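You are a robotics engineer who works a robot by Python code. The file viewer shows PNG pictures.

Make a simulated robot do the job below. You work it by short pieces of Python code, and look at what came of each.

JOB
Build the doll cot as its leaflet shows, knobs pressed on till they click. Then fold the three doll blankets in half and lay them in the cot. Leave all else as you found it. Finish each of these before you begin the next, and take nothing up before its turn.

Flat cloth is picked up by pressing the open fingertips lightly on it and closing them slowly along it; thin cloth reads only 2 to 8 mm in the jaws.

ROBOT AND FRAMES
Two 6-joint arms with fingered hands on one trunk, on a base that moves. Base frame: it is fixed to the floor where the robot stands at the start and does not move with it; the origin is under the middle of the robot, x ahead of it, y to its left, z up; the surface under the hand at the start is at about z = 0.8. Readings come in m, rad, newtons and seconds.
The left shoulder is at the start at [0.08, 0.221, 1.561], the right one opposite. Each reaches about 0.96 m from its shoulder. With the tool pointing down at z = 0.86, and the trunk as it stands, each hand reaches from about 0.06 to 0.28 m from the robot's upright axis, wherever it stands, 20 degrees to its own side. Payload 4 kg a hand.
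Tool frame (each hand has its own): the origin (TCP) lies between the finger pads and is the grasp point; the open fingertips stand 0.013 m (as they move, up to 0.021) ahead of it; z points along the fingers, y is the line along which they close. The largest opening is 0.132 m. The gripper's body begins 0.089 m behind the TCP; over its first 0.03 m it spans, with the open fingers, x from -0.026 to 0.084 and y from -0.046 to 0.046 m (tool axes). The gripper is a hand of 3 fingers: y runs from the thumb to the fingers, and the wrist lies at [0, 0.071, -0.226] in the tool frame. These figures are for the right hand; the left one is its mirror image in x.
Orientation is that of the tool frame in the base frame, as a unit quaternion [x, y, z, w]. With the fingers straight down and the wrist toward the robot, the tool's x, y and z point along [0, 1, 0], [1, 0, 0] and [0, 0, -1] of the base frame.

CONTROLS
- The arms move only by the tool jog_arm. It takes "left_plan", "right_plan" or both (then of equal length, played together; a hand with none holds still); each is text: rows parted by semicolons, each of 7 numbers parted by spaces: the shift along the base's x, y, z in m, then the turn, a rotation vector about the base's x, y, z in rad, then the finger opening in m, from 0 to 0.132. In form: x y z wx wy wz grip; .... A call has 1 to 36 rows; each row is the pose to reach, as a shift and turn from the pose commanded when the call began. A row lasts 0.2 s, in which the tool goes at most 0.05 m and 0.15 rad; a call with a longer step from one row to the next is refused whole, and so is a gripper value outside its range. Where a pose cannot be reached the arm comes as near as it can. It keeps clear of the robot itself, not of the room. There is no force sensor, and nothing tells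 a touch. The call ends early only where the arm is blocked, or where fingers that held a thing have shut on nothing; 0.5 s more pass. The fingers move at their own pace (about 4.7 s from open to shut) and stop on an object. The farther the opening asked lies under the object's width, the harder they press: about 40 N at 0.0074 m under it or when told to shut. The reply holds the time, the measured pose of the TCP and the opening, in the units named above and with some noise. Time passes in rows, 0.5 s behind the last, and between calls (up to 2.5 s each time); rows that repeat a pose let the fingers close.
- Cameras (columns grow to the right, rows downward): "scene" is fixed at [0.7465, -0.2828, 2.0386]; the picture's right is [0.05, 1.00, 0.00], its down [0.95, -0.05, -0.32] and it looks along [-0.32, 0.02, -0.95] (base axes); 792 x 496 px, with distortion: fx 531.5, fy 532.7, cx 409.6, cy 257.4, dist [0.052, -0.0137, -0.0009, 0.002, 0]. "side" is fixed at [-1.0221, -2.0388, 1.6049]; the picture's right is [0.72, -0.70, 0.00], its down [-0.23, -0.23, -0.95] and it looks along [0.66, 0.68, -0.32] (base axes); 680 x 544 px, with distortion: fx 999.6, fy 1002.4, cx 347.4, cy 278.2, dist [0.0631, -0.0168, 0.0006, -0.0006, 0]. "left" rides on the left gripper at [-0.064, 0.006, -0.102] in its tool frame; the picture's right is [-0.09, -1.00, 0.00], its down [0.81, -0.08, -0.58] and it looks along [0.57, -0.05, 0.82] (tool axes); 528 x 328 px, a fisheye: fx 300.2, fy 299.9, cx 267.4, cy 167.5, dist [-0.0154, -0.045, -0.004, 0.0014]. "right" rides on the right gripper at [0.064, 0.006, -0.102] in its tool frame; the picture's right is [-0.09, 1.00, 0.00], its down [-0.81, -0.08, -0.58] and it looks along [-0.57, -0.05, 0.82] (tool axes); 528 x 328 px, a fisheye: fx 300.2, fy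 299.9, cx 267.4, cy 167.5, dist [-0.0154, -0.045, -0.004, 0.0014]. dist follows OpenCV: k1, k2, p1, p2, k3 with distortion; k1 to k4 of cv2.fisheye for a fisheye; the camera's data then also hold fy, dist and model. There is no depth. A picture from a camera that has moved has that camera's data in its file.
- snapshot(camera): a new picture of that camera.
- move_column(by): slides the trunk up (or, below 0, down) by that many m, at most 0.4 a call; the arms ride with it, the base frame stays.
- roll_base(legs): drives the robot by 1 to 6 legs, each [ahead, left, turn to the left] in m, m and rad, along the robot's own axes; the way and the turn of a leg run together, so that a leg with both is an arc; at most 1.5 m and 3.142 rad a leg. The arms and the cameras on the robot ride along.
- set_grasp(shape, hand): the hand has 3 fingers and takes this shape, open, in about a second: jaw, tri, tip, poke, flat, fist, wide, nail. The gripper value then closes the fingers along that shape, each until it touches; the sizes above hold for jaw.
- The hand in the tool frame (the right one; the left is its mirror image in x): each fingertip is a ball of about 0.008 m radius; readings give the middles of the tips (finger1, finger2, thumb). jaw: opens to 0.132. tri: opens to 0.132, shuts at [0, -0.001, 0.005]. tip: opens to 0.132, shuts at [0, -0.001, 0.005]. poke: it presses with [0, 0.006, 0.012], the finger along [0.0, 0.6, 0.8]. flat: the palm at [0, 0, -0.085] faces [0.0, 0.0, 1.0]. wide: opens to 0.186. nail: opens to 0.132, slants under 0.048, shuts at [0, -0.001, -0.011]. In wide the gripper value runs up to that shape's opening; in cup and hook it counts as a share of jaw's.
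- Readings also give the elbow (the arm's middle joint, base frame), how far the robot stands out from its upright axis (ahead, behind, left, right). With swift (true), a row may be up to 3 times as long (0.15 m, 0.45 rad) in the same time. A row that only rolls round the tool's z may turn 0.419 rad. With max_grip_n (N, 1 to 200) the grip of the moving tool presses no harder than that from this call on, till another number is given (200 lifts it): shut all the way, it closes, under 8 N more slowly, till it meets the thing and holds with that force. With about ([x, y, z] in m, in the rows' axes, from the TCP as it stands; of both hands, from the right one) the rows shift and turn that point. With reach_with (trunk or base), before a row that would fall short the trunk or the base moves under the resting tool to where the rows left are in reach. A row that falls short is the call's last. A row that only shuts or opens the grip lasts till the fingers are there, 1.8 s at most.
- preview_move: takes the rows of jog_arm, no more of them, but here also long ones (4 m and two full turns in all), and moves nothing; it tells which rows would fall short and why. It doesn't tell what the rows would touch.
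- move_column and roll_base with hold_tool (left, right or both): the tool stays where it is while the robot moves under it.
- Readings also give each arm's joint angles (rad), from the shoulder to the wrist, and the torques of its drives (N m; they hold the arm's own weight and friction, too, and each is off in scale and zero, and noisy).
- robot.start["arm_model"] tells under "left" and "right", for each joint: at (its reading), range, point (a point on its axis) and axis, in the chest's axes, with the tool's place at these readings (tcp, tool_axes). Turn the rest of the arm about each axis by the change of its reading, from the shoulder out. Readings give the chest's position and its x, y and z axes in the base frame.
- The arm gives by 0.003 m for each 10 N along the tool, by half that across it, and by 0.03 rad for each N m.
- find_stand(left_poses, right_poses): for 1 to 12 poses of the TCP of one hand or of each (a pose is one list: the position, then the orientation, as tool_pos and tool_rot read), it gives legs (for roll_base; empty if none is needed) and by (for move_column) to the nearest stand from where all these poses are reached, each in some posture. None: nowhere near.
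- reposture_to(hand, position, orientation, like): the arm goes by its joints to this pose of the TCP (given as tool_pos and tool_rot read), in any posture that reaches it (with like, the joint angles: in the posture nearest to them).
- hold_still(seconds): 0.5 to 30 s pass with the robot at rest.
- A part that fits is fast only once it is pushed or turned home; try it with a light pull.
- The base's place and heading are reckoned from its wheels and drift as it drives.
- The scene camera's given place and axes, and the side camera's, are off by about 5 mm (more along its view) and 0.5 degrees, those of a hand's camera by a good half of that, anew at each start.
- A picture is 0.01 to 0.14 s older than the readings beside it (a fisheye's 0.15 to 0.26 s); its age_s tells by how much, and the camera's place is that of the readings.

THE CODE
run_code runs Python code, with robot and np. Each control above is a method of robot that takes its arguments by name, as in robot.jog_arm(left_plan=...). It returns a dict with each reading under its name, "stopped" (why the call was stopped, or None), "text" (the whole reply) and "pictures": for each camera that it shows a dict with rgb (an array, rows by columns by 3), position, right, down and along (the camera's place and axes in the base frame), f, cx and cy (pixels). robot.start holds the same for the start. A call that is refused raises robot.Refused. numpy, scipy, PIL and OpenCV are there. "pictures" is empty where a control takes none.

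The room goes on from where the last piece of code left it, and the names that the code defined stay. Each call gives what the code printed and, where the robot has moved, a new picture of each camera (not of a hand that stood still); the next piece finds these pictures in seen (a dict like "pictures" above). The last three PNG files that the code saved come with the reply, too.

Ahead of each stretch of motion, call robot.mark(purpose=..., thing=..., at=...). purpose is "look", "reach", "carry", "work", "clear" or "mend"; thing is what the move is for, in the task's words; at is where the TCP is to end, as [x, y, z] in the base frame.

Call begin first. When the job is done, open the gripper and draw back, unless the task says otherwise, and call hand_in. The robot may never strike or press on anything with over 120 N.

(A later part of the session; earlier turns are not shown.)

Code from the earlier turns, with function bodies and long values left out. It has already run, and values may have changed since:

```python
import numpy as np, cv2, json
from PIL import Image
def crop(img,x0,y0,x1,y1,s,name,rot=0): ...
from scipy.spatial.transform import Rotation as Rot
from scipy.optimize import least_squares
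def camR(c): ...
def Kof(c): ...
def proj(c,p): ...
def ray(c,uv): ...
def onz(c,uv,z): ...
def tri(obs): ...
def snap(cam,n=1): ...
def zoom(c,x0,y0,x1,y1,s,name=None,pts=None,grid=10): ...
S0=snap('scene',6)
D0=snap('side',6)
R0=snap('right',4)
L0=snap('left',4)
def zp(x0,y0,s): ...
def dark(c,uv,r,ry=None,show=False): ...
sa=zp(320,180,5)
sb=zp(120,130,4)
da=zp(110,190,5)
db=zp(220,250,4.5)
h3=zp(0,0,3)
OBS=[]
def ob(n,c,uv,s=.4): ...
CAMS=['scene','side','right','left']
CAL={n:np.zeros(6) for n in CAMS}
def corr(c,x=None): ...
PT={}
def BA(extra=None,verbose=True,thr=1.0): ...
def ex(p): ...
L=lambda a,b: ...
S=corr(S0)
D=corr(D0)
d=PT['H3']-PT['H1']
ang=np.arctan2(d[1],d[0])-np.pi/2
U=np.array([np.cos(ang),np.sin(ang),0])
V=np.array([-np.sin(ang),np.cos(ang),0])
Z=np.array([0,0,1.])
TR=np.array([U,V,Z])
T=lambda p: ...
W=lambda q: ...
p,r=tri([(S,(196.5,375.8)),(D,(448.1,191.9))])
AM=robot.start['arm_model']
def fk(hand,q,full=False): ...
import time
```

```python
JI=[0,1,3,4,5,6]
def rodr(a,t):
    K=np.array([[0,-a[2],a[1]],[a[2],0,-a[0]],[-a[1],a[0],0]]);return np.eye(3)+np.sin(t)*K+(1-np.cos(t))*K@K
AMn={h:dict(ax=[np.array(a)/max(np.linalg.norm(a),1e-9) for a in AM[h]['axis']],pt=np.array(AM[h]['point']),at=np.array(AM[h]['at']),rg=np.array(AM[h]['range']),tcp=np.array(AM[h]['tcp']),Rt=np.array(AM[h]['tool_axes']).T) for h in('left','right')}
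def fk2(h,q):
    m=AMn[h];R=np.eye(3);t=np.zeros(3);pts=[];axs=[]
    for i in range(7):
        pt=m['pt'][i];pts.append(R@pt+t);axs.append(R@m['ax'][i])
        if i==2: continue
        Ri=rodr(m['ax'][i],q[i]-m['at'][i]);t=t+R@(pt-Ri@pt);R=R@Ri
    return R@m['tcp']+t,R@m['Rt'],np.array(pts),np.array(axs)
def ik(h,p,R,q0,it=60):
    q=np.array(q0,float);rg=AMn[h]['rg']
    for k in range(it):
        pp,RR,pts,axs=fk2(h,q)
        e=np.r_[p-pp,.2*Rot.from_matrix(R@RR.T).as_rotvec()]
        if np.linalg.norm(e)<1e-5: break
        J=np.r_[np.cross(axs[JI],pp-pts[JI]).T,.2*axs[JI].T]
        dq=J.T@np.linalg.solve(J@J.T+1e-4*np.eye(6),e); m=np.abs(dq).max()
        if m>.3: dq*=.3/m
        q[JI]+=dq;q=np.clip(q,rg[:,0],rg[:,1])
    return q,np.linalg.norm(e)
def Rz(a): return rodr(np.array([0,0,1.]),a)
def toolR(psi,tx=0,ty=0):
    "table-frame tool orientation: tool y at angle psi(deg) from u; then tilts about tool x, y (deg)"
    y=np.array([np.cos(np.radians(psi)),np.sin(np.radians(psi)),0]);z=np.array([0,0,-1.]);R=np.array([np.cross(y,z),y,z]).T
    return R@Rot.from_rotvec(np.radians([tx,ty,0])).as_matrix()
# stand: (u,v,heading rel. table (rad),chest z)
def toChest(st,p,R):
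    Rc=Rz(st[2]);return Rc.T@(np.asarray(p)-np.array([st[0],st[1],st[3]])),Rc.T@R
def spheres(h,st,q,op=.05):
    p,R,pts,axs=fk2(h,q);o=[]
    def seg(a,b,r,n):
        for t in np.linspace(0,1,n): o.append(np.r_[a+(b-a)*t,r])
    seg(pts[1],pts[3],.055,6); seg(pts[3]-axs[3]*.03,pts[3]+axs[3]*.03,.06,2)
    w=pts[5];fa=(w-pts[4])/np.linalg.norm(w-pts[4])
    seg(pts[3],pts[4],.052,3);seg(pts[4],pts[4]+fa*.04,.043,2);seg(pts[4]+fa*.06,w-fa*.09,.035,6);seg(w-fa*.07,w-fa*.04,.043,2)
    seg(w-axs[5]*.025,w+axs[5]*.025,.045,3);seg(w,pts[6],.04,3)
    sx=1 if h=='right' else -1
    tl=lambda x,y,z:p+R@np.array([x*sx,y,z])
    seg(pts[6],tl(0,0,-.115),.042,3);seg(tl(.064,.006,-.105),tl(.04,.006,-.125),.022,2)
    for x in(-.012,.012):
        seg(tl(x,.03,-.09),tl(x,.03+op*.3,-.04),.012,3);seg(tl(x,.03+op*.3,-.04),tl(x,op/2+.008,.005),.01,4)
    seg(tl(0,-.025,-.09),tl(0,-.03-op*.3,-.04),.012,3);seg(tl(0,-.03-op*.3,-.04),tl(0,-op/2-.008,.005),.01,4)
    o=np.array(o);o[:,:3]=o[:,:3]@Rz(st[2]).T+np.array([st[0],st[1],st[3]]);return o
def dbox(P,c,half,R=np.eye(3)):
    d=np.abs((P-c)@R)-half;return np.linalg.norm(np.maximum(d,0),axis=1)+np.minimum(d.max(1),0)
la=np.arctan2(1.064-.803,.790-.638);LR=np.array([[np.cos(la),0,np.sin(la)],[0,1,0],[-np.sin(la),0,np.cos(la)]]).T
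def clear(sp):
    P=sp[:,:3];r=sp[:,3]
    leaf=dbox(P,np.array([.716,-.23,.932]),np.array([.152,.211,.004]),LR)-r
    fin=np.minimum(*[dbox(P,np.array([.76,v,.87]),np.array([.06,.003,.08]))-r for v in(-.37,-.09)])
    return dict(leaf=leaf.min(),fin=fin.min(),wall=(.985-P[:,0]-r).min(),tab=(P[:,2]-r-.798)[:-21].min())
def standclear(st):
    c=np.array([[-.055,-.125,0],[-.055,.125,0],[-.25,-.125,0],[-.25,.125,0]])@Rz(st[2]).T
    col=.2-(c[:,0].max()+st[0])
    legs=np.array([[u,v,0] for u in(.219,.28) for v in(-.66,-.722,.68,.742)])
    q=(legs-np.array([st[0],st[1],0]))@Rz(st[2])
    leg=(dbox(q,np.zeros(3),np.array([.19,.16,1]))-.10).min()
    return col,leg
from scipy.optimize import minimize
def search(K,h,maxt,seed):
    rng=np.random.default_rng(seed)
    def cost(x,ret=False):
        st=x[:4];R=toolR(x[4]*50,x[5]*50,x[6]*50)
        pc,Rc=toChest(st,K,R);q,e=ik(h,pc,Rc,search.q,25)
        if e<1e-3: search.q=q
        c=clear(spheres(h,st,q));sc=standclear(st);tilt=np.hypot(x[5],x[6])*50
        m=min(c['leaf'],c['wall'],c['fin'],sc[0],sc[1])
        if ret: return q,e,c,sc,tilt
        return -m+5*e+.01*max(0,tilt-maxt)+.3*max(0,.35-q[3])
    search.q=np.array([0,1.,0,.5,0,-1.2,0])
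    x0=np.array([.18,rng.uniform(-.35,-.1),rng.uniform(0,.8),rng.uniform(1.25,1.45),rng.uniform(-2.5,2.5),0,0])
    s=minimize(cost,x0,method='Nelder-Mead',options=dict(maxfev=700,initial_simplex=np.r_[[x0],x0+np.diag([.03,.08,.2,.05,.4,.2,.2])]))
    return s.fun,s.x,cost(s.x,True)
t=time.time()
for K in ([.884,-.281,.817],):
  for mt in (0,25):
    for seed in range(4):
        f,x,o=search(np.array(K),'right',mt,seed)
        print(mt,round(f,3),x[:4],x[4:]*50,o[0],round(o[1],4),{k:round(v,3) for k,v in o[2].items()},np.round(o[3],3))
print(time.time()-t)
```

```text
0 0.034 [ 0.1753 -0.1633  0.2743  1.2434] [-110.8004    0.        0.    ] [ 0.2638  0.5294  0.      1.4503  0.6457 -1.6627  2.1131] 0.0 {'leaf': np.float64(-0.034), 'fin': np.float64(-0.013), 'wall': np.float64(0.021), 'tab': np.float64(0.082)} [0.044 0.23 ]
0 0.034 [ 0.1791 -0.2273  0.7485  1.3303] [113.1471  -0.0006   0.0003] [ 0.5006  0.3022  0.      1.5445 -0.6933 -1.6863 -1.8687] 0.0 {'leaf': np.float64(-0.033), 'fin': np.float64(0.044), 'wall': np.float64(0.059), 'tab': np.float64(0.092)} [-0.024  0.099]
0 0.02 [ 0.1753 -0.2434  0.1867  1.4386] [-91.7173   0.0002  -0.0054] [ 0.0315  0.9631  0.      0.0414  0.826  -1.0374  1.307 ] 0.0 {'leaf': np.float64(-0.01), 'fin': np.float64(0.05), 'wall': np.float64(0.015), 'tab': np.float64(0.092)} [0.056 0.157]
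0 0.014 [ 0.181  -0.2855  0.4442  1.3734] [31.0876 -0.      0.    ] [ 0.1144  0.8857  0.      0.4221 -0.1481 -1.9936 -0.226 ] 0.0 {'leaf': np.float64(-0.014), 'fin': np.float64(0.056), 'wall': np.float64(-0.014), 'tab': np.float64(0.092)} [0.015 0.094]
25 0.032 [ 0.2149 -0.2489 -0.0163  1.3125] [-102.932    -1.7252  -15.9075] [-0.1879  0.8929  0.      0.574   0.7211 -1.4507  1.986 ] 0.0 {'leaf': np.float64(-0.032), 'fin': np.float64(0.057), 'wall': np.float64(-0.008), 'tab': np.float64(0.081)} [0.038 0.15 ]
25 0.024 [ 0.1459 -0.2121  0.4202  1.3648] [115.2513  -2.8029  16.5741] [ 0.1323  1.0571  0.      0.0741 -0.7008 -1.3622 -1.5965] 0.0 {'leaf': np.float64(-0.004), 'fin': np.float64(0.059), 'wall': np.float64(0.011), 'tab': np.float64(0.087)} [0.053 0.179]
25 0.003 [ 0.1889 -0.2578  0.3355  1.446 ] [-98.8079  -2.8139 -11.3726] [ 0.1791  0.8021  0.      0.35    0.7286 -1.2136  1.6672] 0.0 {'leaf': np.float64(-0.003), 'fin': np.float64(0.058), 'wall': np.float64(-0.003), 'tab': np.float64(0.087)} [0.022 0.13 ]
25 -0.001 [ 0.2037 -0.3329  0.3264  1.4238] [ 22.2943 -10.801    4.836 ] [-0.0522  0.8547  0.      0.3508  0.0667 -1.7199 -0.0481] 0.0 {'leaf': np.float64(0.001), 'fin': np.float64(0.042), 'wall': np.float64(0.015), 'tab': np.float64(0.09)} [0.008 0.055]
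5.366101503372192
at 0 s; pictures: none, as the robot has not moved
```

```python
def clearv(sp):
    P=sp[:,:3];r=sp[:,3]
    leaf=dbox(P,np.array([.716,-.23,.932]),np.array([.152,.211,.004]),LR)-r
    fin=np.minimum(*[dbox(P,np.array([.76,v,.87]),np.array([.06,.003,.08]))-r for v in(-.37,-.09)])
    return np.r_[leaf,fin,.985-P[:,0]-r,(P[:,2]-r-.83)[:-21]]
def search2(K,h,mtx,mty,seed,st_fix=None):
    rng=np.random.default_rng(seed)
    def un(x):
        q=np.zeros(7);q[JI]=x[4:10];return x[:4],q
    def pose(x):
        st,q=un(x);p,R,_,_=fk2(h,q);Rc=Rz(st[2]);return Rc@p+np.array([st[0],st[1],st[3]]),Rc@R
    def ineq(x):
        st,q=un(x);p,R=pose(x);sc=standclear(st)
        return np.r_[clearv(spheres(h,st,q))-x[10],sc[0]-.02,sc[1]-.025,np.sin(np.radians(mtx))-R[2,1],np.sin(np.radians(mtx))+R[2,1],np.sin(np.radians(mty))-R[2,0],np.sin(np.radians(mty))+R[2,0],-R[2,2]]
    s=1 if h=='right' else -1
    st=np.array([.17,rng.uniform(-.38,-.2) if s>0 else rng.uniform(-.4,.1),s*rng.uniform(-.2,.8),rng.uniform(1.2,1.45)])
    pc,Rc=toChest(st,K,toolR(rng.uniform(-150,150)));q,e=ik(h,pc,Rc,[0,1.,0,.5,0,-1.2,0])
    rg=AMn[h]['rg'][JI]+np.array([.08,-.08]);rg[2,0]=.45
    b=[(-.2,.3),(-1,.5),(-1.5,1.5),(1.1,1.58)]+[tuple(r) for r in rg]+[(-1,1)]
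    if st_fix is not None:
        for i in range(3): b[i]=(st_fix[i]-1e-6,st_fix[i]+1e-6); st[i]=st_fix[i]
    x0=np.clip(np.r_[st,q[JI],-.03],[a for a,_ in b],[a for _,a in b])
    r=minimize(lambda x:-x[10],x0,method='SLSQP',bounds=b,constraints=[dict(type='ineq',fun=ineq),dict(type='eq',fun=lambda x:pose(x)[0]-K)],options=dict(maxiter=80))
    p,R=pose(r.x);st,q=un(r.x)
    ok=np.linalg.norm(p-K)<1e-3 and ineq(r.x).min()>-1e-3
    return ok,r.x[10],st,q,R
def show(o,h):
    ok,m,st,q,R=o
    print('  %.3f'%m,st,'psi %.0f yz %.0f xz %.0f'%(np.degrees(np.arctan2(R[1,1],R[0,1])),np.degrees(np.arcsin(R[2,1])),np.degrees(np.arcsin(R[2,0]))),'z',R[:,2],q.round(2))
t=time.time()
for K in ([.884,-.281,.817],[.901,-.336,.817]):
  for h in ('right','left'):
    for mtx,mty in ((3,3),(10,15),(15,30),(10,50)):
        res=[search2(np.array(K),h,mtx,mty,s) for s in range(8)]
        res=sorted([r for r in res if r[0]],key=lambda r:-r[1])
        print(K,h,mtx,mty)
        last=9
        for r in res[:6]:
            if last-r[1]>.001: show(r,h)
            last=r[1]
print(time.time()-t)
```

```text
[0.884, -0.281, 0.817] right 3 3
  -0.001 [ 0.1522 -0.1272  0.6196  1.4374] psi 20 yz 3 xz -0 z [ 0.0493  0.0176 -0.9986] [ 0.62  0.77  0.    0.45 -0.22 -1.84 -0.34]
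  -0.003 [ 0.1532 -0.201   0.6118  1.4823] psi -67 yz 3 xz -0 z [ 0.019  -0.0488 -0.9986] [ 0.61  0.7   0.    0.45  0.59 -1.46  1.01]
  -0.026 [ 0.1522 -0.1926  0.6193  1.5515] psi -129 yz 3 xz -0 z [-0.0333 -0.0404 -0.9986] [ 0.62  0.57  0.    0.45  0.77 -0.73  1.75]
[0.884, -0.281, 0.817] right 10 15
  0.002 [ 0.1522 -0.1643  0.6192  1.4853] psi -34 yz 10 xz -0 z [ 0.1433 -0.0981 -0.9848] [ 0.62  0.7   0.    0.45  0.28 -1.6   0.54]
[0.884, -0.281, 0.817] right 15 30
  0.002 [ 0.1522 -0.1474  0.6196  1.4857] psi -61 yz 14 xz -5 z [ 0.0345 -0.2654 -0.9635] [ 0.62  0.7   0.    0.45  0.35 -1.46  1.02]
[0.884, -0.281, 0.817] right 10 50
  0.010 [ 0.235  -0.375  -0.      1.2177] psi -141 yz -10 xz -35 z [-0.2607  0.5467 -0.7957] [-0.25  0.64  0.    1.17  0.88 -1.21  2.84]
  0.002 [ 0.1522 -0.1643  0.6192  1.4853] psi -34 yz 10 xz -0 z [ 0.1433 -0.0981 -0.9848] [ 0.62  0.7   0.    0.45  0.28 -1.6   0.54]
[0.884, -0.281, 0.817] left 3 3
  -0.002 [ 0.1268 -0.3146 -0.8148  1.4376] psi 21 yz 3 xz -0 z [ 0.049   0.0185 -0.9986] [ 0.74  0.78  0.    0.45  0.26 -1.82  0.42]
  -0.003 [ 0.1192 -0.3332 -0.8763  1.4338] psi -22 yz 3 xz 0 z [ 0.0486 -0.0195 -0.9986] [ 0.79  0.78  0.    0.45 -0.19 -1.85 -0.29]
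  -0.005 [ 0.114  -0.3439 -0.919   1.4757] psi -68 yz 3 xz 0 z [ 0.02   -0.0484 -0.9986] [ 0.8   0.71  0.    0.45 -0.56 -1.52 -0.93]
  -0.026 [ 0.1127 -0.3462 -0.9296  1.5466] psi -130 yz 3 xz -0 z [-0.0338 -0.04   -0.9986] [ 0.83  0.58  0.    0.45 -0.78 -0.79 -1.68]
[0.884, -0.281, 0.817] left 10 15
  0.002 [ 0.1248 -0.3195 -0.8309  1.4853] psi 35 yz 10 xz 0 z [ 0.1415  0.1007 -0.9848] [ 0.76  0.7   0.    0.45  0.32 -1.58  0.62]
[0.884, -0.281, 0.817] left 15 30
  0.002 [ 0.1232 -0.3237 -0.8438  1.4846] psi 42 yz 12 xz 3 z [ 0.1166  0.1875 -0.9753] [ 0.77  0.71  0.    0.45  0.31 -1.54  0.77]
[0.884, -0.281, 0.817] left 10 50
  0.002 [ 0.1248 -0.3195 -0.831   1.4853] psi 35 yz 10 xz 0 z [ 0.1413  0.101  -0.9848] [ 0.77  0.7   0.    0.45  0.32 -1.58  0.62]
[0.901, -0.336, 0.817] right 3 3
  -0.002 [ 0.1522 -0.1428  0.6196  1.4388] psi 49 yz 3 xz -0 z [ 0.0397  0.0349 -0.9986] [ 0.64  0.77  0.    0.45 -0.49 -1.66 -0.81]
  -0.003 [ 0.1522 -0.2607  0.6193  1.4823] psi -84 yz 3 xz -0 z [ 0.0056 -0.052  -0.9986] [ 0.62  0.7   0.    0.45  0.67 -1.3   1.23]
[0.901, -0.336, 0.817] right 10 15
  0.003 [ 0.1525 -0.223   0.6176  1.4637] psi -47 yz 10 xz -1 z [ 0.1024 -0.1417 -0.9846] [ 0.61  0.74  0.    0.45  0.37 -1.57  0.77]
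  -0.002 [ 0.1522 -0.2365  0.6196  1.5025] psi -128 yz 10 xz -4 z [-0.1628 -0.0934 -0.9822] [ 0.62  0.67  0.    0.45  0.57 -0.92  1.95]
[0.901, -0.336, 0.817] right 15 30
  0.025 [ 0.1485 -0.3778  0.4461  1.3206] psi -48 yz -15 xz 23 z [ 0.1383  0.4433 -0.8857] [ 0.35  0.69  0.    0.82  1.01 -1.78  0.91]
  0.003 [ 0.1522 -0.2083  0.6194  1.4863] psi -47 yz 15 xz -1 z [ 0.1679 -0.1974 -0.9659] [ 0.62  0.7   0.    0.45  0.31 -1.48  0.74]
  0.002 [ 0.1523 -0.2312  0.6191  1.4853] psi -144 yz 15 xz -7 z [-0.283  -0.0457 -0.958 ] [ 0.62  0.7   0.    0.45  0.43 -0.89  2.35]
[0.901, -0.336, 0.817] right 10 50
  0.003 [ 0.1525 -0.223   0.6176  1.4637] psi -47 yz 10 xz -1 z [ 0.1024 -0.1417 -0.9846] [ 0.61  0.74  0.    0.45  0.37 -1.57  0.77]
  -0.002 [ 0.1522 -0.2364  0.6195  1.5025] psi -128 yz 10 xz -4 z [-0.1628 -0.0934 -0.9822] [ 0.62  0.67  0.    0.45  0.57 -0.92  1.95]
[0.901, -0.336, 0.817] left 3 3
  -0.002 [ 0.1209 -0.3291 -0.8617  1.435 ] psi 47 yz 3 xz -1 z [ 0.0469  0.0278 -0.9985] [ 0.78  0.78  0.    0.45  0.5  -1.65  0.83]
  -0.004 [ 0.1226 -0.3252 -0.8486  1.4813] psi 84 yz 3 xz 0 z [ 0.0051  0.0521 -0.9986] [ 0.77  0.7   0.    0.45  0.68 -1.26  1.29]
  -0.006 [ 0.1068 -0.3559 -0.9799  1.4451] psi -70 yz 3 xz 0 z [ 0.0177 -0.0492 -0.9986] [ 0.82  0.76  0.    0.45 -0.56 -1.57 -0.96]
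  -0.007 [ 0.1059 -0.3573 -0.9884  1.4669] psi -86 yz 3 xz -0 z [ 0.0034 -0.0522 -0.9986] [ 0.82  0.73  0.    0.45 -0.64 -1.39 -1.15]
  -0.010 [ 0.1054 -0.358  -0.9923  1.4879] psi -102 yz 3 xz 0 z [-0.0105 -0.0513 -0.9986] [ 0.83  0.69  0.    0.45 -0.7  -1.21 -1.33]
[0.901, -0.336, 0.817] left 10 15
  0.002 [ 0.1177 -0.3363 -0.8879  1.459 ] psi 40 yz 10 xz -0 z [ 0.1344  0.1099 -0.9848] [ 0.78  0.75  0.    0.45  0.37 -1.58  0.73]
  0.001 [ 0.1111 -0.3491 -0.9432  1.4538] psi -37 yz 10 xz 1 z [ 0.1473 -0.0931 -0.9847] [ 0.81  0.76  0.    0.45 -0.26 -1.67 -0.47]
  -0.001 [ 0.1098 -0.3513 -0.9543  1.4747] psi -78 yz 10 xz 0 z [ 0.037  -0.1697 -0.9848] [ 0.81  0.72  0.    0.45 -0.5  -1.4  -1.07]
  -0.002 [ 0.1223 -0.3258 -0.8507  1.4867] psi 134 yz 10 xz 8 z [-0.2269  0.0203 -0.9737] [ 0.76  0.7   0.    0.45  0.56 -0.89  2.19]
[0.901, -0.336, 0.817] left 15 30
  0.002 [ 0.1161 -0.3397 -0.9011  1.4579] psi -4 yz 12 xz -2 z [ 0.2036 -0.0531 -0.9776] [ 0.79  0.75  0.    0.45  0.05 -1.69  0.02]
[0.901, -0.336, 0.817] left 10 50
  0.002 [ 0.1177 -0.3363 -0.888   1.459 ] psi 40 yz 10 xz -0 z [ 0.1344  0.11   -0.9848] [ 0.78  0.75  0.    0.45  0.37 -1.58  0.73]
  0.001 [ 0.1111 -0.3491 -0.9432  1.4538] psi -37 yz 10 xz 1 z [ 0.1473 -0.0931 -0.9847] [ 0.81  0.76  0.    0.45 -0.26 -1.67 -0.47]
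  -0.001 [ 0.1098 -0.3513 -0.9543  1.4747] psi -78 yz 10 xz 0 z [ 0.0368 -0.1697 -0.9848] [ 0.81  0.72  0.    0.45 -0.5  -1.39 -1.07]
  -0.002 [ 0.1224 -0.3257 -0.8502  1.4868] psi 134 yz 10 xz 8 z [-0.2264  0.021  -0.9738] [ 0.75  0.7   0.    0.45  0.56 -0.89  2.19]
47.92172861099243
at 0 s; pictures: none, as the robot has not moved
```

```python
zoom(D0,300,400,460,500,8,'a.png',grid=10,pts=proj(D,W([[u,v,0] for u in(.96,1.0,1.04) for v in np.arange(-.2,.8,.05)])))
zoom(S0,0,350,200,496,7,'b.png',grid=10,pts=proj(S,W([[u,v,0] for u in(.96,1.0,1.04) for v in np.arange(-1.6,-1.1,.05)])))
zoom(D0,400,190,540,360,8,'c.png',grid=10)
```

```text
at 0 s; pictures: a.png, b.png, c.png
```

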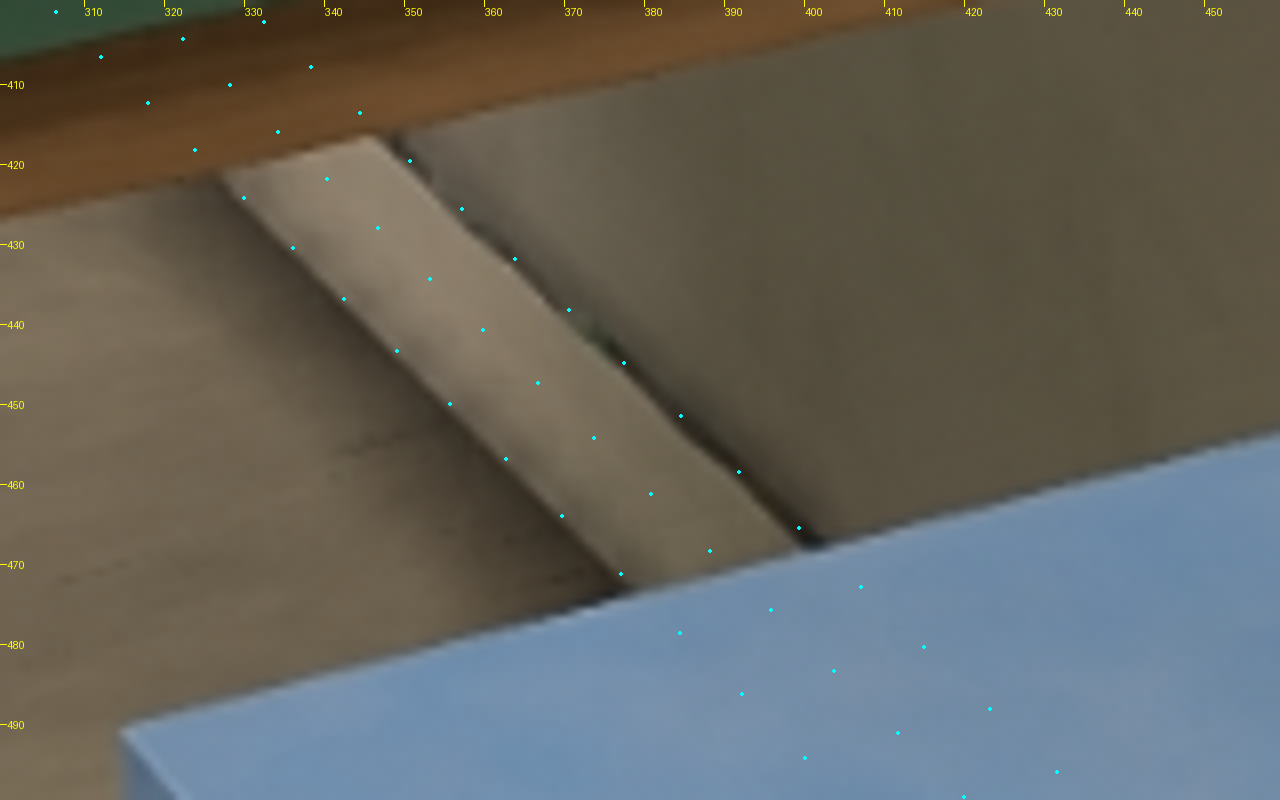

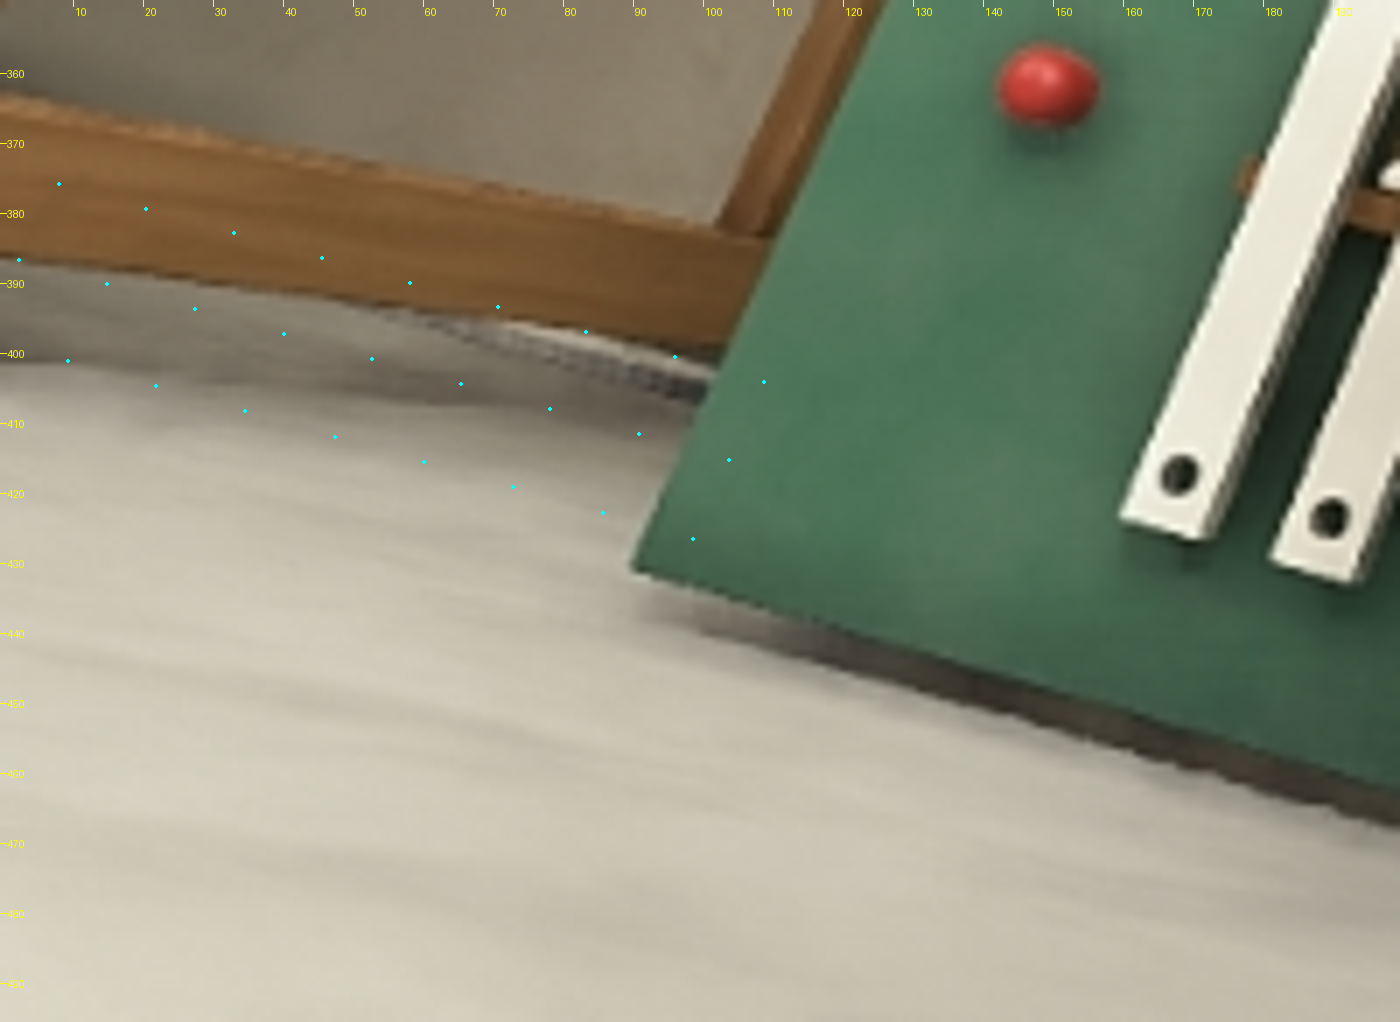

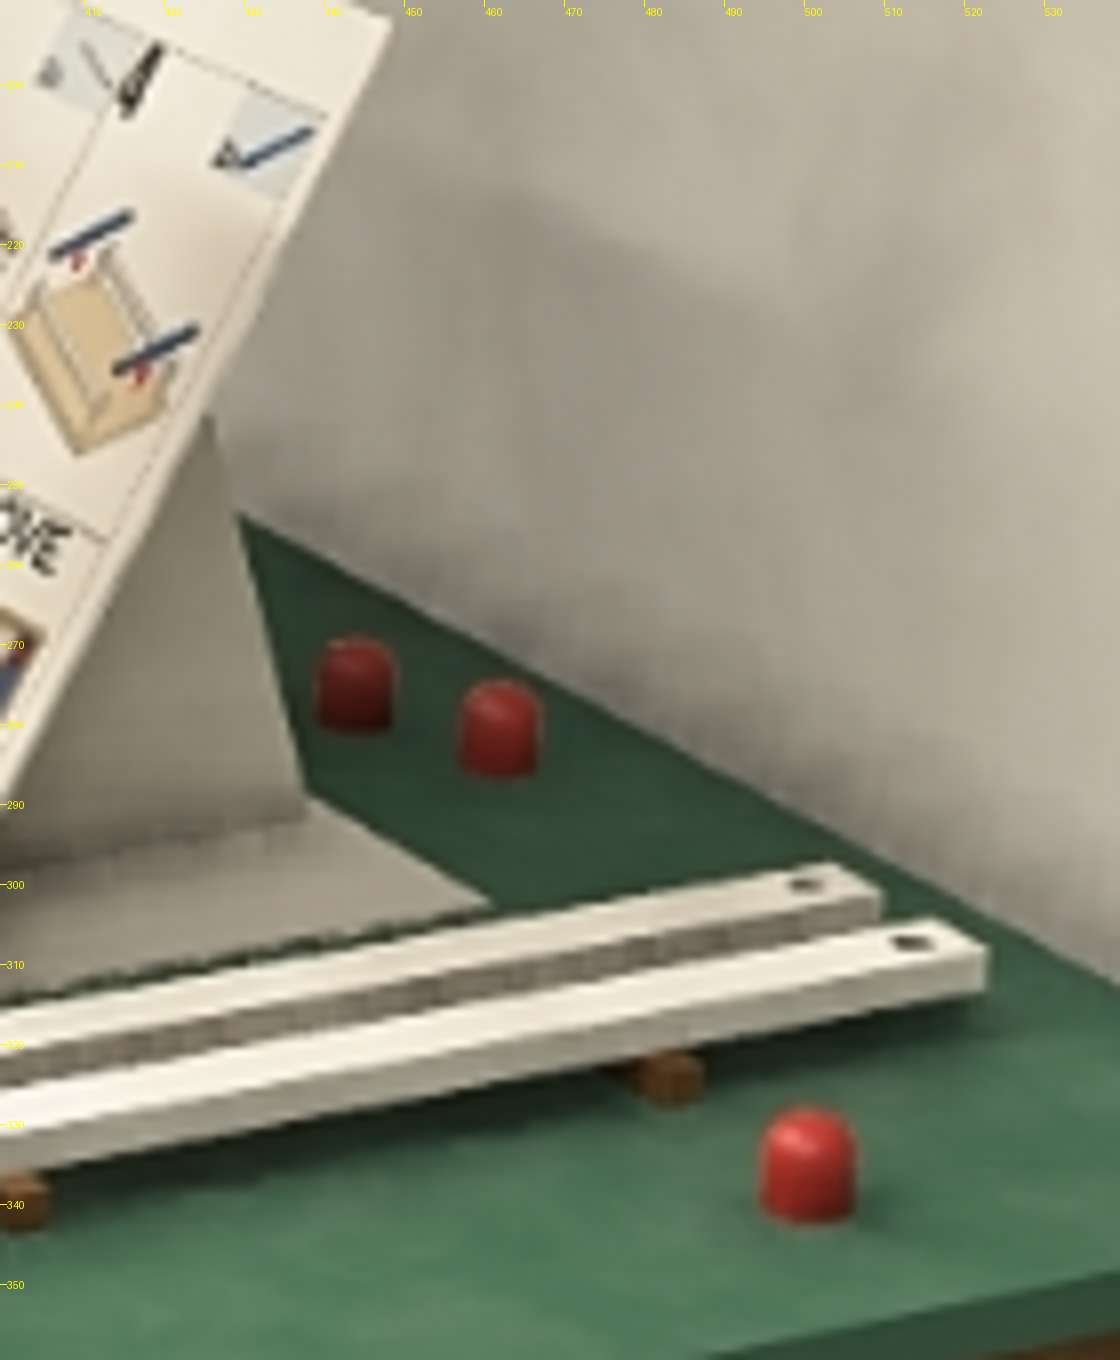

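```python
rd=robot.start
def stand_of(rd):
    cp=np.array(rd['chest position']);ca=np.array(rd['chest axes']);return cp,ca.T
cp,cR=stand_of(rd)
def armpts(h,rd):
    cp,cR=stand_of(rd);p,R,pts,axs=fk2(h,np.array(rd[h+'_joint angles']));return cp+cR@p,cR@R,pts@cR.T+cp,axs@cR.T
p,R,pts,axs=armpts('right',rd);print(p,rd['right_tool_pos'],pts)
def cyl(a,b,r,n=24):
    d=(b-a)/np.linalg.norm(b-a);e=np.cross(d,[.3,.2,1]);e/=np.linalg.norm(e);f=np.cross(d,e)
    return [c+r*(np.cos(t)*e+np.sin(t)*f) for c in (a,b) for t in np.linspace(0,2*np.pi,n,endpoint=False)]
w=pts[5];fa=(w-pts[4])/np.linalg.norm(w-pts[4])
PP=cyl(w-axs[5]*.05,w+axs[5]*.05,.035)+cyl(w-fa*.075,w-fa*.07,.038)+cyl(w-fa*.1,w-fa*.18,.028)+cyl(pts[3]-axs[3]*.055,pts[3]+axs[3]*.055,.05)+cyl(pts[6],pts[6]+axs[6]*.01,.033)
tips=[p+R@np.array(t) for t in rd['right_fingertips']]
zoom(D0,170,90,420,290,6,'a.png',grid=20,pts=proj(D,PP+tips))
zoom(S0,190,90,420,330,5,'b.png',grid=20,pts=proj(S,PP+tips))
Rr=corr(R0)
zoom(R0,60,60,500,240,3,'c.png',grid=20,pts=proj(Rr,[t+R@np.array([np.cos(a)*.008*.82,np.sin(a)*.008,np.cos(a)*.008*.57]) for t in tips for a in np.linspace(0,6.28,16)]))
```

```text
[ 0.3997 -0.566   0.9433] [0.4024, -0.5681, 0.9413] [[ 0.08   -0.2208  1.665 ]
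 [ 0.08   -0.2208  1.5614]
 [ 0.1132 -0.2502  1.458 ]
 [ 0.2168 -0.3418  1.2318]
 [ 0.2966 -0.4123  1.1859]
 [ 0.4704 -0.5659  1.169 ]
 [ 0.4254 -0.5659  1.1154]]
at 0 s; pictures: a.png, b.png, c.png
```

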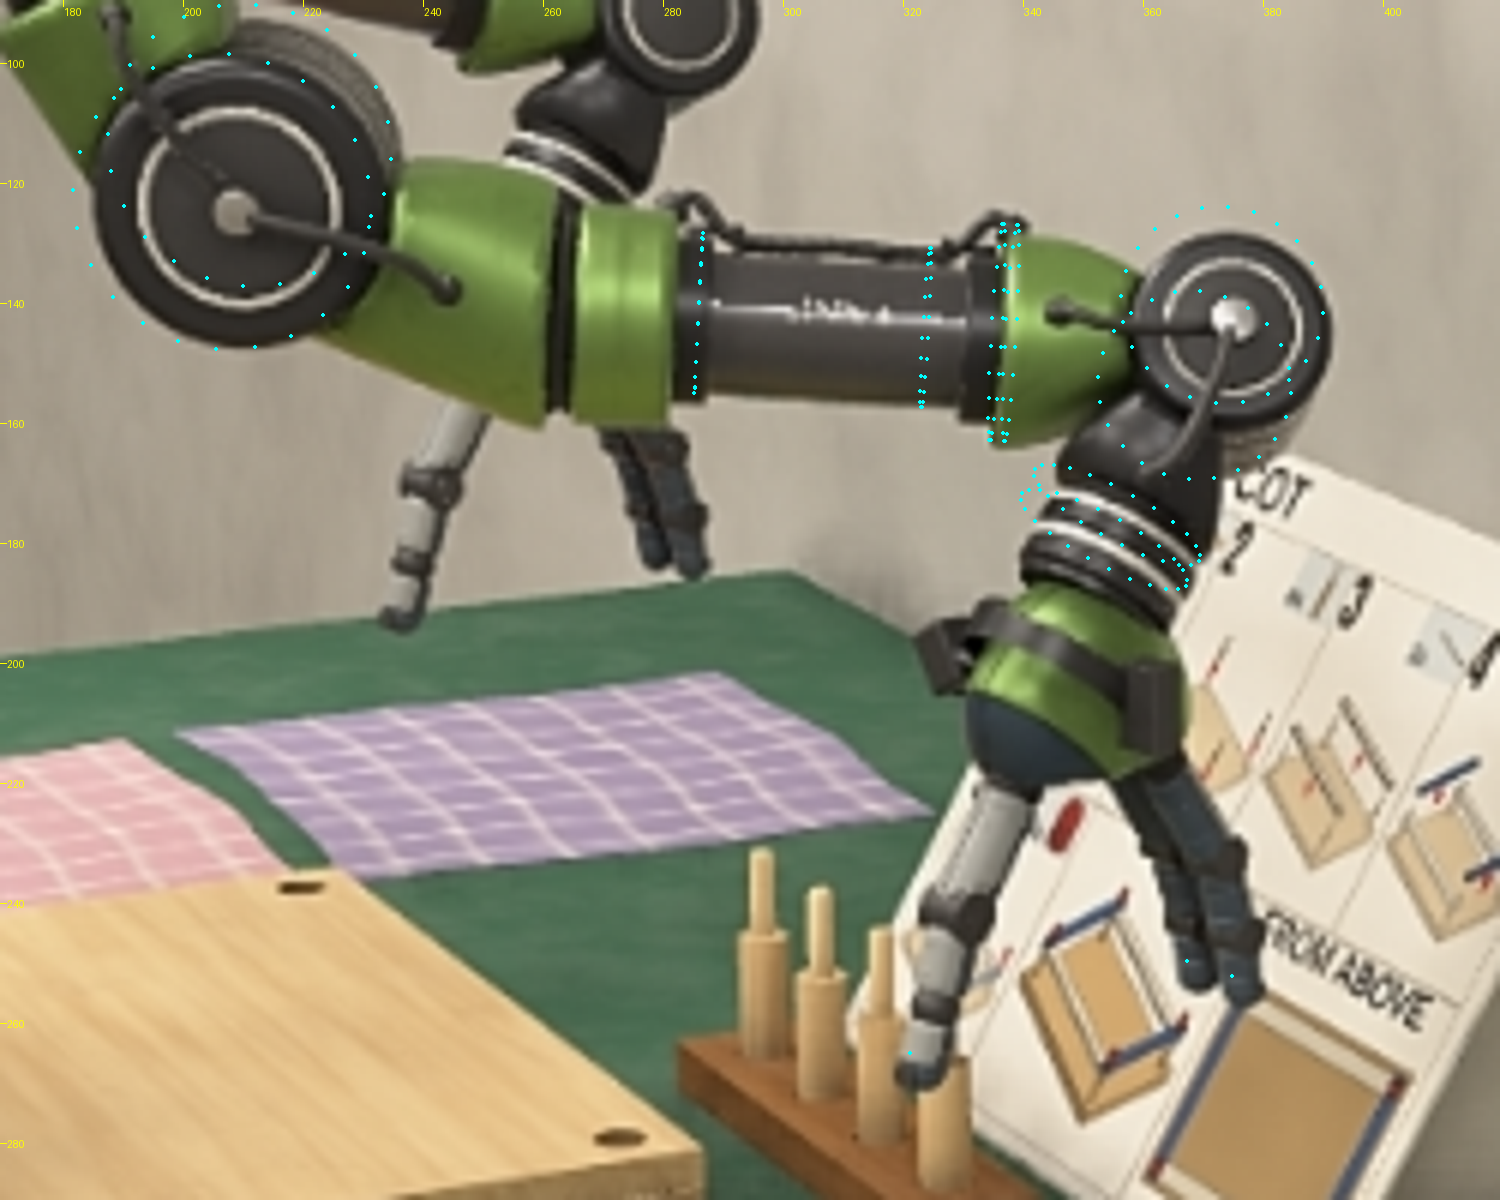

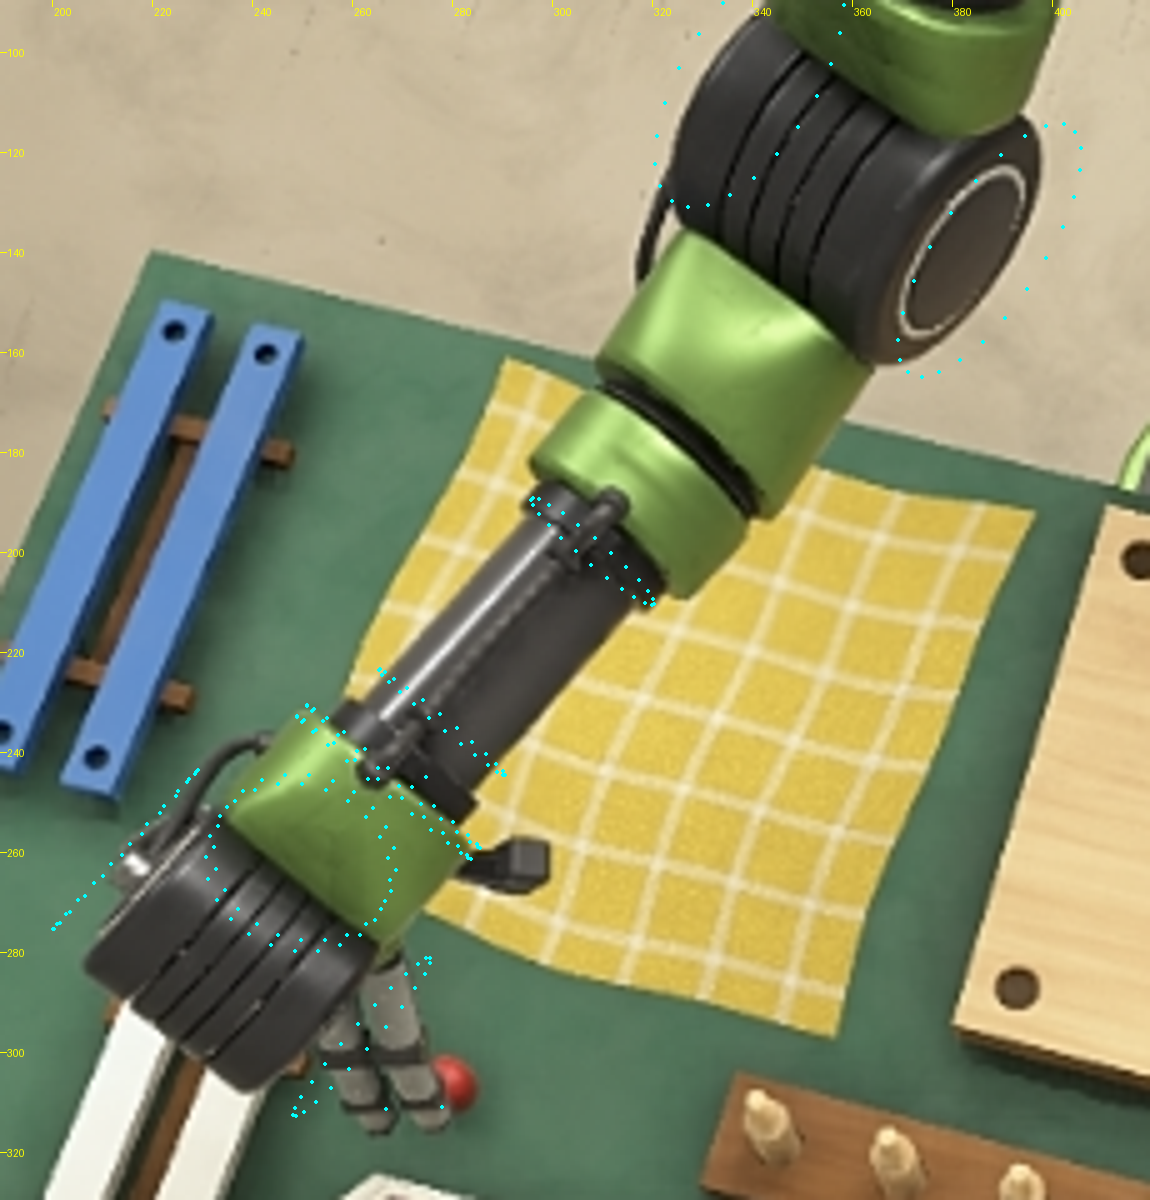

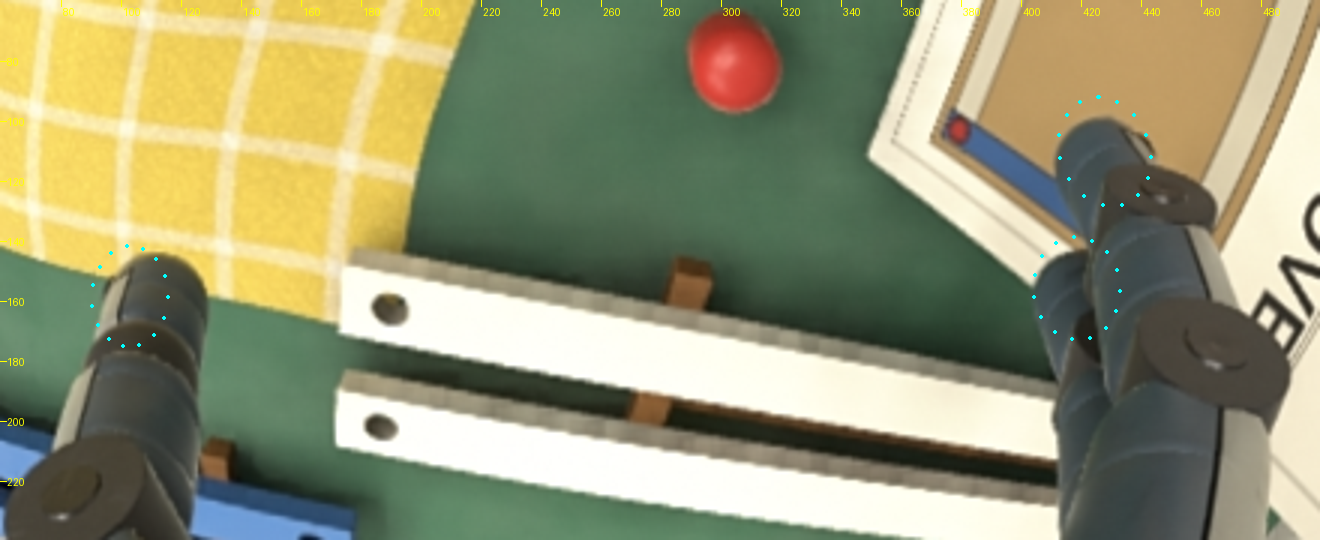

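```python
WALL=.975
def spheres(h,st,q,op=.05):
    p,R,pts,axs=fk2(h,q);o=[]
    def seg(a,b,r,n):
        for t in np.linspace(0,1,n): o.append(np.r_[a+(b-a)*t,r])
    seg(pts[1],pts[3],.055,6); seg(pts[3]-axs[3]*.02,pts[3]+axs[3]*.02,.056,2)
    w=pts[5];fa=(w-pts[4])/np.linalg.norm(w-pts[4])
    seg(pts[3],pts[4],.047,3);seg(pts[4],pts[4]+fa*.03,.04,2);seg(pts[4]+fa*.05,w-fa*.09,.029,9);seg(w-fa*.07,w-fa*.04,.038,2)
    seg(w-axs[5]*.012,w+axs[5]*.012,.04,3);seg(w,pts[6],.034,3)
    sx=1 if h=='right' else -1
    tl=lambda x,y,z:p+R@np.array([x*sx,y,z])
    seg(pts[6],tl(0,0,-.115),.038,3);seg(tl(.066,.006,-.105),tl(.04,.006,-.125),.019,2)
    for x in(-.012,.012):
        seg(tl(x,.025,-.09),tl(x,.025+op*.3,-.04),.012,3);seg(tl(x,.025+op*.3,-.04),tl(x,op/2+.008,.005),.01,4)
    seg(tl(0,-.02,-.09),tl(0,-.025-op*.3,-.04),.012,3);seg(tl(0,-.025-op*.3,-.04),tl(0,-op/2-.008,.005),.01,4)
    o=np.array(o);o[:,:3]=o[:,:3]@Rz(st[2]).T+np.array([st[0],st[1],st[3]]);return o
def clearv(sp):
    P=sp[:,:3];r=sp[:,3]
    leaf=dbox(P,np.array([.716,-.23,.932]),np.array([.152,.211,.003]),LR)-r
    fin=np.minimum(*[np.maximum(dbox(P,np.array([.75,v,.89]),np.array([.07,.003,.09])),(P[:,0]-.82+.25*(P[:,2]-.8))*.97)-r for v in(-.36,-.10)])
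    return np.r_[leaf,fin,WALL-P[:,0]-r,(P[:,2]-r-.80)[:-21]]
import multiprocessing as mp,os
print(os.cpu_count())
t=time.time()
for K in ([.884,-.281,.814],[.901,-.336,.814]):
  for h in ('right',):
    for mtx,mty in ((3,3),(10,15),(15,25),(12,35),(20,35)):
        res=[search2(np.array(K),h,mtx,mty,s) for s in range(16)]
        res=sorted([r for r in res if r[0]],key=lambda r:-r[1])
        print(K,h,mtx,mty)
        last=9;n=0
        for r in res:
            if last-r[1]>.0005 and n<4: show(r,h);n+=1
            last=r[1]
print(time.time()-t)
```

```text
2
[0.884, -0.281, 0.814] right 3 3
  0.001 [ 0.1522 -0.1923  0.6199  1.4596] psi -50 yz 3 xz -0 z [ 0.0337 -0.0401 -0.9986] [ 0.62  0.73  0.    0.45  0.48 -1.63  0.79]
  0.000 [ 0.1522 -0.1998  0.6197  1.4751] psi -63 yz 3 xz -0 z [ 0.0236 -0.0467 -0.9986] [ 0.62  0.7   0.    0.45  0.57 -1.5   0.96]
  -0.022 [ 0.1521 -0.1909  0.62    1.5504] psi -132 yz 3 xz 0 z [-0.0349 -0.039  -0.9986] [ 0.62  0.56  0.    0.45  0.76 -0.71  1.78]
[0.884, -0.281, 0.814] right 10 15
  0.005 [ 0.1522 -0.1579  0.6196  1.4779] psi -20 yz 10 xz -0 z [ 0.1627 -0.0607 -0.9848] [ 0.62  0.71  0.    0.45  0.17 -1.66  0.33]
  -0.000 [ 0.1522 -0.1892  0.6198  1.5018] psi -123 yz 10 xz -7 z [-0.2039 -0.0735 -0.9763] [ 0.62  0.66  0.    0.45  0.6  -0.99  1.89]
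  -0.019 [ 0.1521 -0.1472  0.6206  1.5522] psi -145 yz 10 xz 5 z [-0.0917 -0.1711 -0.981 ] [ 0.62  0.57  0.    0.45  0.43 -0.59  2.18]
  -0.022 [ 0.1369 -0.0928  0.5981  1.5529] psi 115 yz -3 xz -15 z [ 0.2578  0.06   -0.9643] [ 0.6   0.45  0.    0.59 -0.97 -0.71 -1.26]
[0.884, -0.281, 0.814] right 15 25
  0.005 [ 0.1522 -0.1475  0.6198  1.478 ] psi -69 yz 15 xz -7 z [-0.0204 -0.2824 -0.9591] [ 0.62  0.71  0.    0.45  0.38 -1.43  1.16]
  0.005 [ 0.1521 -0.1473  0.6201  1.4933] psi -50 yz 15 xz -3 z [ 0.1145 -0.234  -0.9655] [ 0.62  0.68  0.    0.45  0.31 -1.47  0.83]
  0.003 [ 0.1522 -0.1807  0.6196  1.4921] psi -137 yz 15 xz -9 z [-0.2953 -0.059  -0.9536] [ 0.62  0.68  0.    0.45  0.49 -0.95  2.21]
  -0.019 [ 0.1522 -0.1473  0.6196  1.5522] psi -133 yz 11 xz 7 z [-0.0485 -0.224  -0.9734] [ 0.62  0.57  0.    0.45  0.49 -0.66  1.93]
[0.884, -0.281, 0.814] right 12 35
  0.005 [ 0.1522 -0.1474  0.6197  1.478 ] psi -39 yz 12 xz -4 z [ 0.1125 -0.1913 -0.9751] [ 0.62  0.71  0.    0.45  0.25 -1.59  0.66]
  -0.019 [ 0.1522 -0.1474  0.6193  1.5522] psi -142 yz 10 xz 6 z [-0.0827 -0.1872 -0.9788] [ 0.62  0.57  0.    0.45  0.44 -0.6   2.13]
  -0.023 [-0.0082 -0.4829  0.7628  1.1393] psi 143 yz -12 xz -35 z [ 0.4897  0.3639 -0.7923] [ 0.29  0.66  0.    1.35 -0.59 -1.09 -1.83]
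  -0.026 [ 0.1513 -0.2946  0.6264  1.4205] psi -127 yz -8 xz -30 z [-0.3325  0.4041 -0.8522] [ 0.63  0.72  0.    0.45  1.05 -1.23  1.97]
[0.884, -0.281, 0.814] right 20 35
  0.005 [ 0.1522 -0.1473  0.6195  1.478 ] psi -1 yz 10 xz -0 z [ 0.1812 -0.0044 -0.9834] [ 0.62  0.71  0.    0.45  0.01 -1.68  0.01]
  0.005 [ 0.1522 -0.1472  0.6196  1.4933] psi -51 yz 15 xz -3 z [ 0.1123 -0.2358 -0.9653] [ 0.62  0.68  0.    0.45  0.31 -1.47  0.83]
  -0.019 [ 0.1522 -0.1473  0.6196  1.5522] psi -140 yz 11 xz 6 z [-0.0729 -0.1994 -0.9772] [ 0.62  0.57  0.    0.45  0.46 -0.62  2.07]
  -0.023 [ 0.1005 -0.0372  0.5113  1.2193] psi -157 yz -20 xz 27 z [ 0.4685 -0.3291 -0.8199] [ 0.61  0.22  0.    1.79  0.1  -0.87  2.52]
[0.901, -0.336, 0.814] right 3 3
  0.001 [ 0.1522 -0.1464  0.6197  1.4458] psi 58 yz 3 xz -0 z [ 0.0302  0.0428 -0.9986] [ 0.63  0.75  0.    0.45 -0.54 -1.58 -0.92]
  0.000 [ 0.1522 -0.1442  0.6195  1.4751] psi 81 yz 3 xz -0 z [ 0.0088  0.0516 -0.9986] [ 0.62  0.7   0.    0.45 -0.66 -1.34 -1.19]
  -0.002 [ 0.1522 -0.1421  0.6195  1.4898] psi 93 yz 3 xz 0 z [-0.007   0.0521 -0.9986] [ 0.62  0.68  0.    0.45 -0.7  -1.2  -1.34]
  -0.005 [ 0.1492 -0.339   0.6421  1.4971] psi -91 yz 3 xz 3 z [ 0.0514 -0.0532 -0.9973] [ 0.51  0.66  0.    0.45  0.73 -1.08  1.36]
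[0.901, -0.336, 0.814] right 10 15
  0.012 [ 0.0057 -0.4616  0.613   1.1   ] psi -70 yz -10 xz 15 z [ 0.1899  0.2472 -0.9502] [ 0.41  1.16  0.    0.59  0.9  -1.6   1.45]
  0.006 [ 0.1522 -0.2223  0.6195  1.4623] psi -41 yz 10 xz -0 z [ 0.1308 -0.1142 -0.9848] [ 0.62  0.74  0.    0.45  0.33 -1.6   0.66]
  0.005 [ 0.1522 -0.1741  0.6196  1.4779] psi 68 yz 10 xz -0 z [ 0.0668  0.1603 -0.9848] [ 0.62  0.71  0.    0.45 -0.49 -1.4  -1.04]
  -0.000 [ 0.1522 -0.2423  0.6195  1.5018] psi -144 yz 10 xz -7 z [-0.211  -0.0041 -0.9775] [ 0.62  0.66  0.    0.45  0.54 -0.81  2.24]
[0.901, -0.336, 0.814] right 15 25
  0.029 [ 0.0393 -0.4367  0.57    1.1   ] psi -70 yz -15 xz 25 z [ 0.3305  0.3693 -0.8686] [ 0.42  0.86  0.    1.13  1.02 -1.62  1.52]
  0.007 [ 0.1524 -0.2019  0.6179  1.4787] psi 6 yz 14 xz 0 z [ 0.248   0.0295 -0.9683] [ 0.62  0.71  0.    0.45 -0.04 -1.61 -0.09]
  0.004 [ 0.1522 -0.2266  0.6194  1.493 ] psi -154 yz 15 xz -5 z [-0.2748 -0.0237 -0.9612] [ 0.62  0.68  0.    0.45  0.36 -0.8   2.53]
  -0.022 [ 0.212  -0.1999  0.1781  1.5427] psi 167 yz -8 xz -23 z [ 0.2089  0.361  -0.9089] [ 0.18  0.41  0.    0.63  0.78 -0.19  2.8 ]
[0.901, -0.336, 0.814] right 12 35
  0.034 [ 0.006  -0.4609  0.6066  1.1005] psi -53 yz -9 xz 29 z [ 0.3045  0.404  -0.8626] [ 0.44  1.08  0.    0.71  0.99 -1.7   1.14]
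  0.007 [ 0.1522 -0.2023  0.6193  1.4627] psi -17 yz 12 xz -2 z [ 0.1905 -0.0883 -0.9777] [ 0.62  0.74  0.    0.45  0.11 -1.67  0.29]
  0.006 [ 0.1515 -0.2213  0.6246  1.4784] psi -59 yz 12 xz -0 z [ 0.1041 -0.18   -0.9782] [ 0.63  0.71  0.    0.45  0.42 -1.44  0.92]
  0.002 [ 0.1522 -0.2322  0.6192  1.5019] psi -147 yz 12 xz -5 z [-0.2251 -0.0334 -0.9738] [ 0.62  0.67  0.    0.45  0.46 -0.79  2.33]
[0.901, -0.336, 0.814] right 20 35
  0.034 [ 0.0125 -0.4587  0.6448  1.1065] psi -53 yz -10 xz 29 z [ 0.3042  0.4078 -0.8609] [ 0.49  1.01  0.    0.83  1.01 -1.74  1.17]
  0.007 [ 0.1523 -0.2025  0.619   1.4787] psi -55 yz 16 xz -2 z [ 0.1169 -0.2483 -0.9616] [ 0.62  0.71  0.    0.45  0.33 -1.45  0.9 ]
  0.005 [ 0.1522 -0.2022  0.6196  1.4959] psi -156 yz 17 xz 0 z [-0.2701 -0.1218 -0.9551] [ 0.62  0.68  0.    0.45  0.23 -0.78  2.59]
70.8616828918457
at 0 s; pictures: none, as the robot has not moved
```

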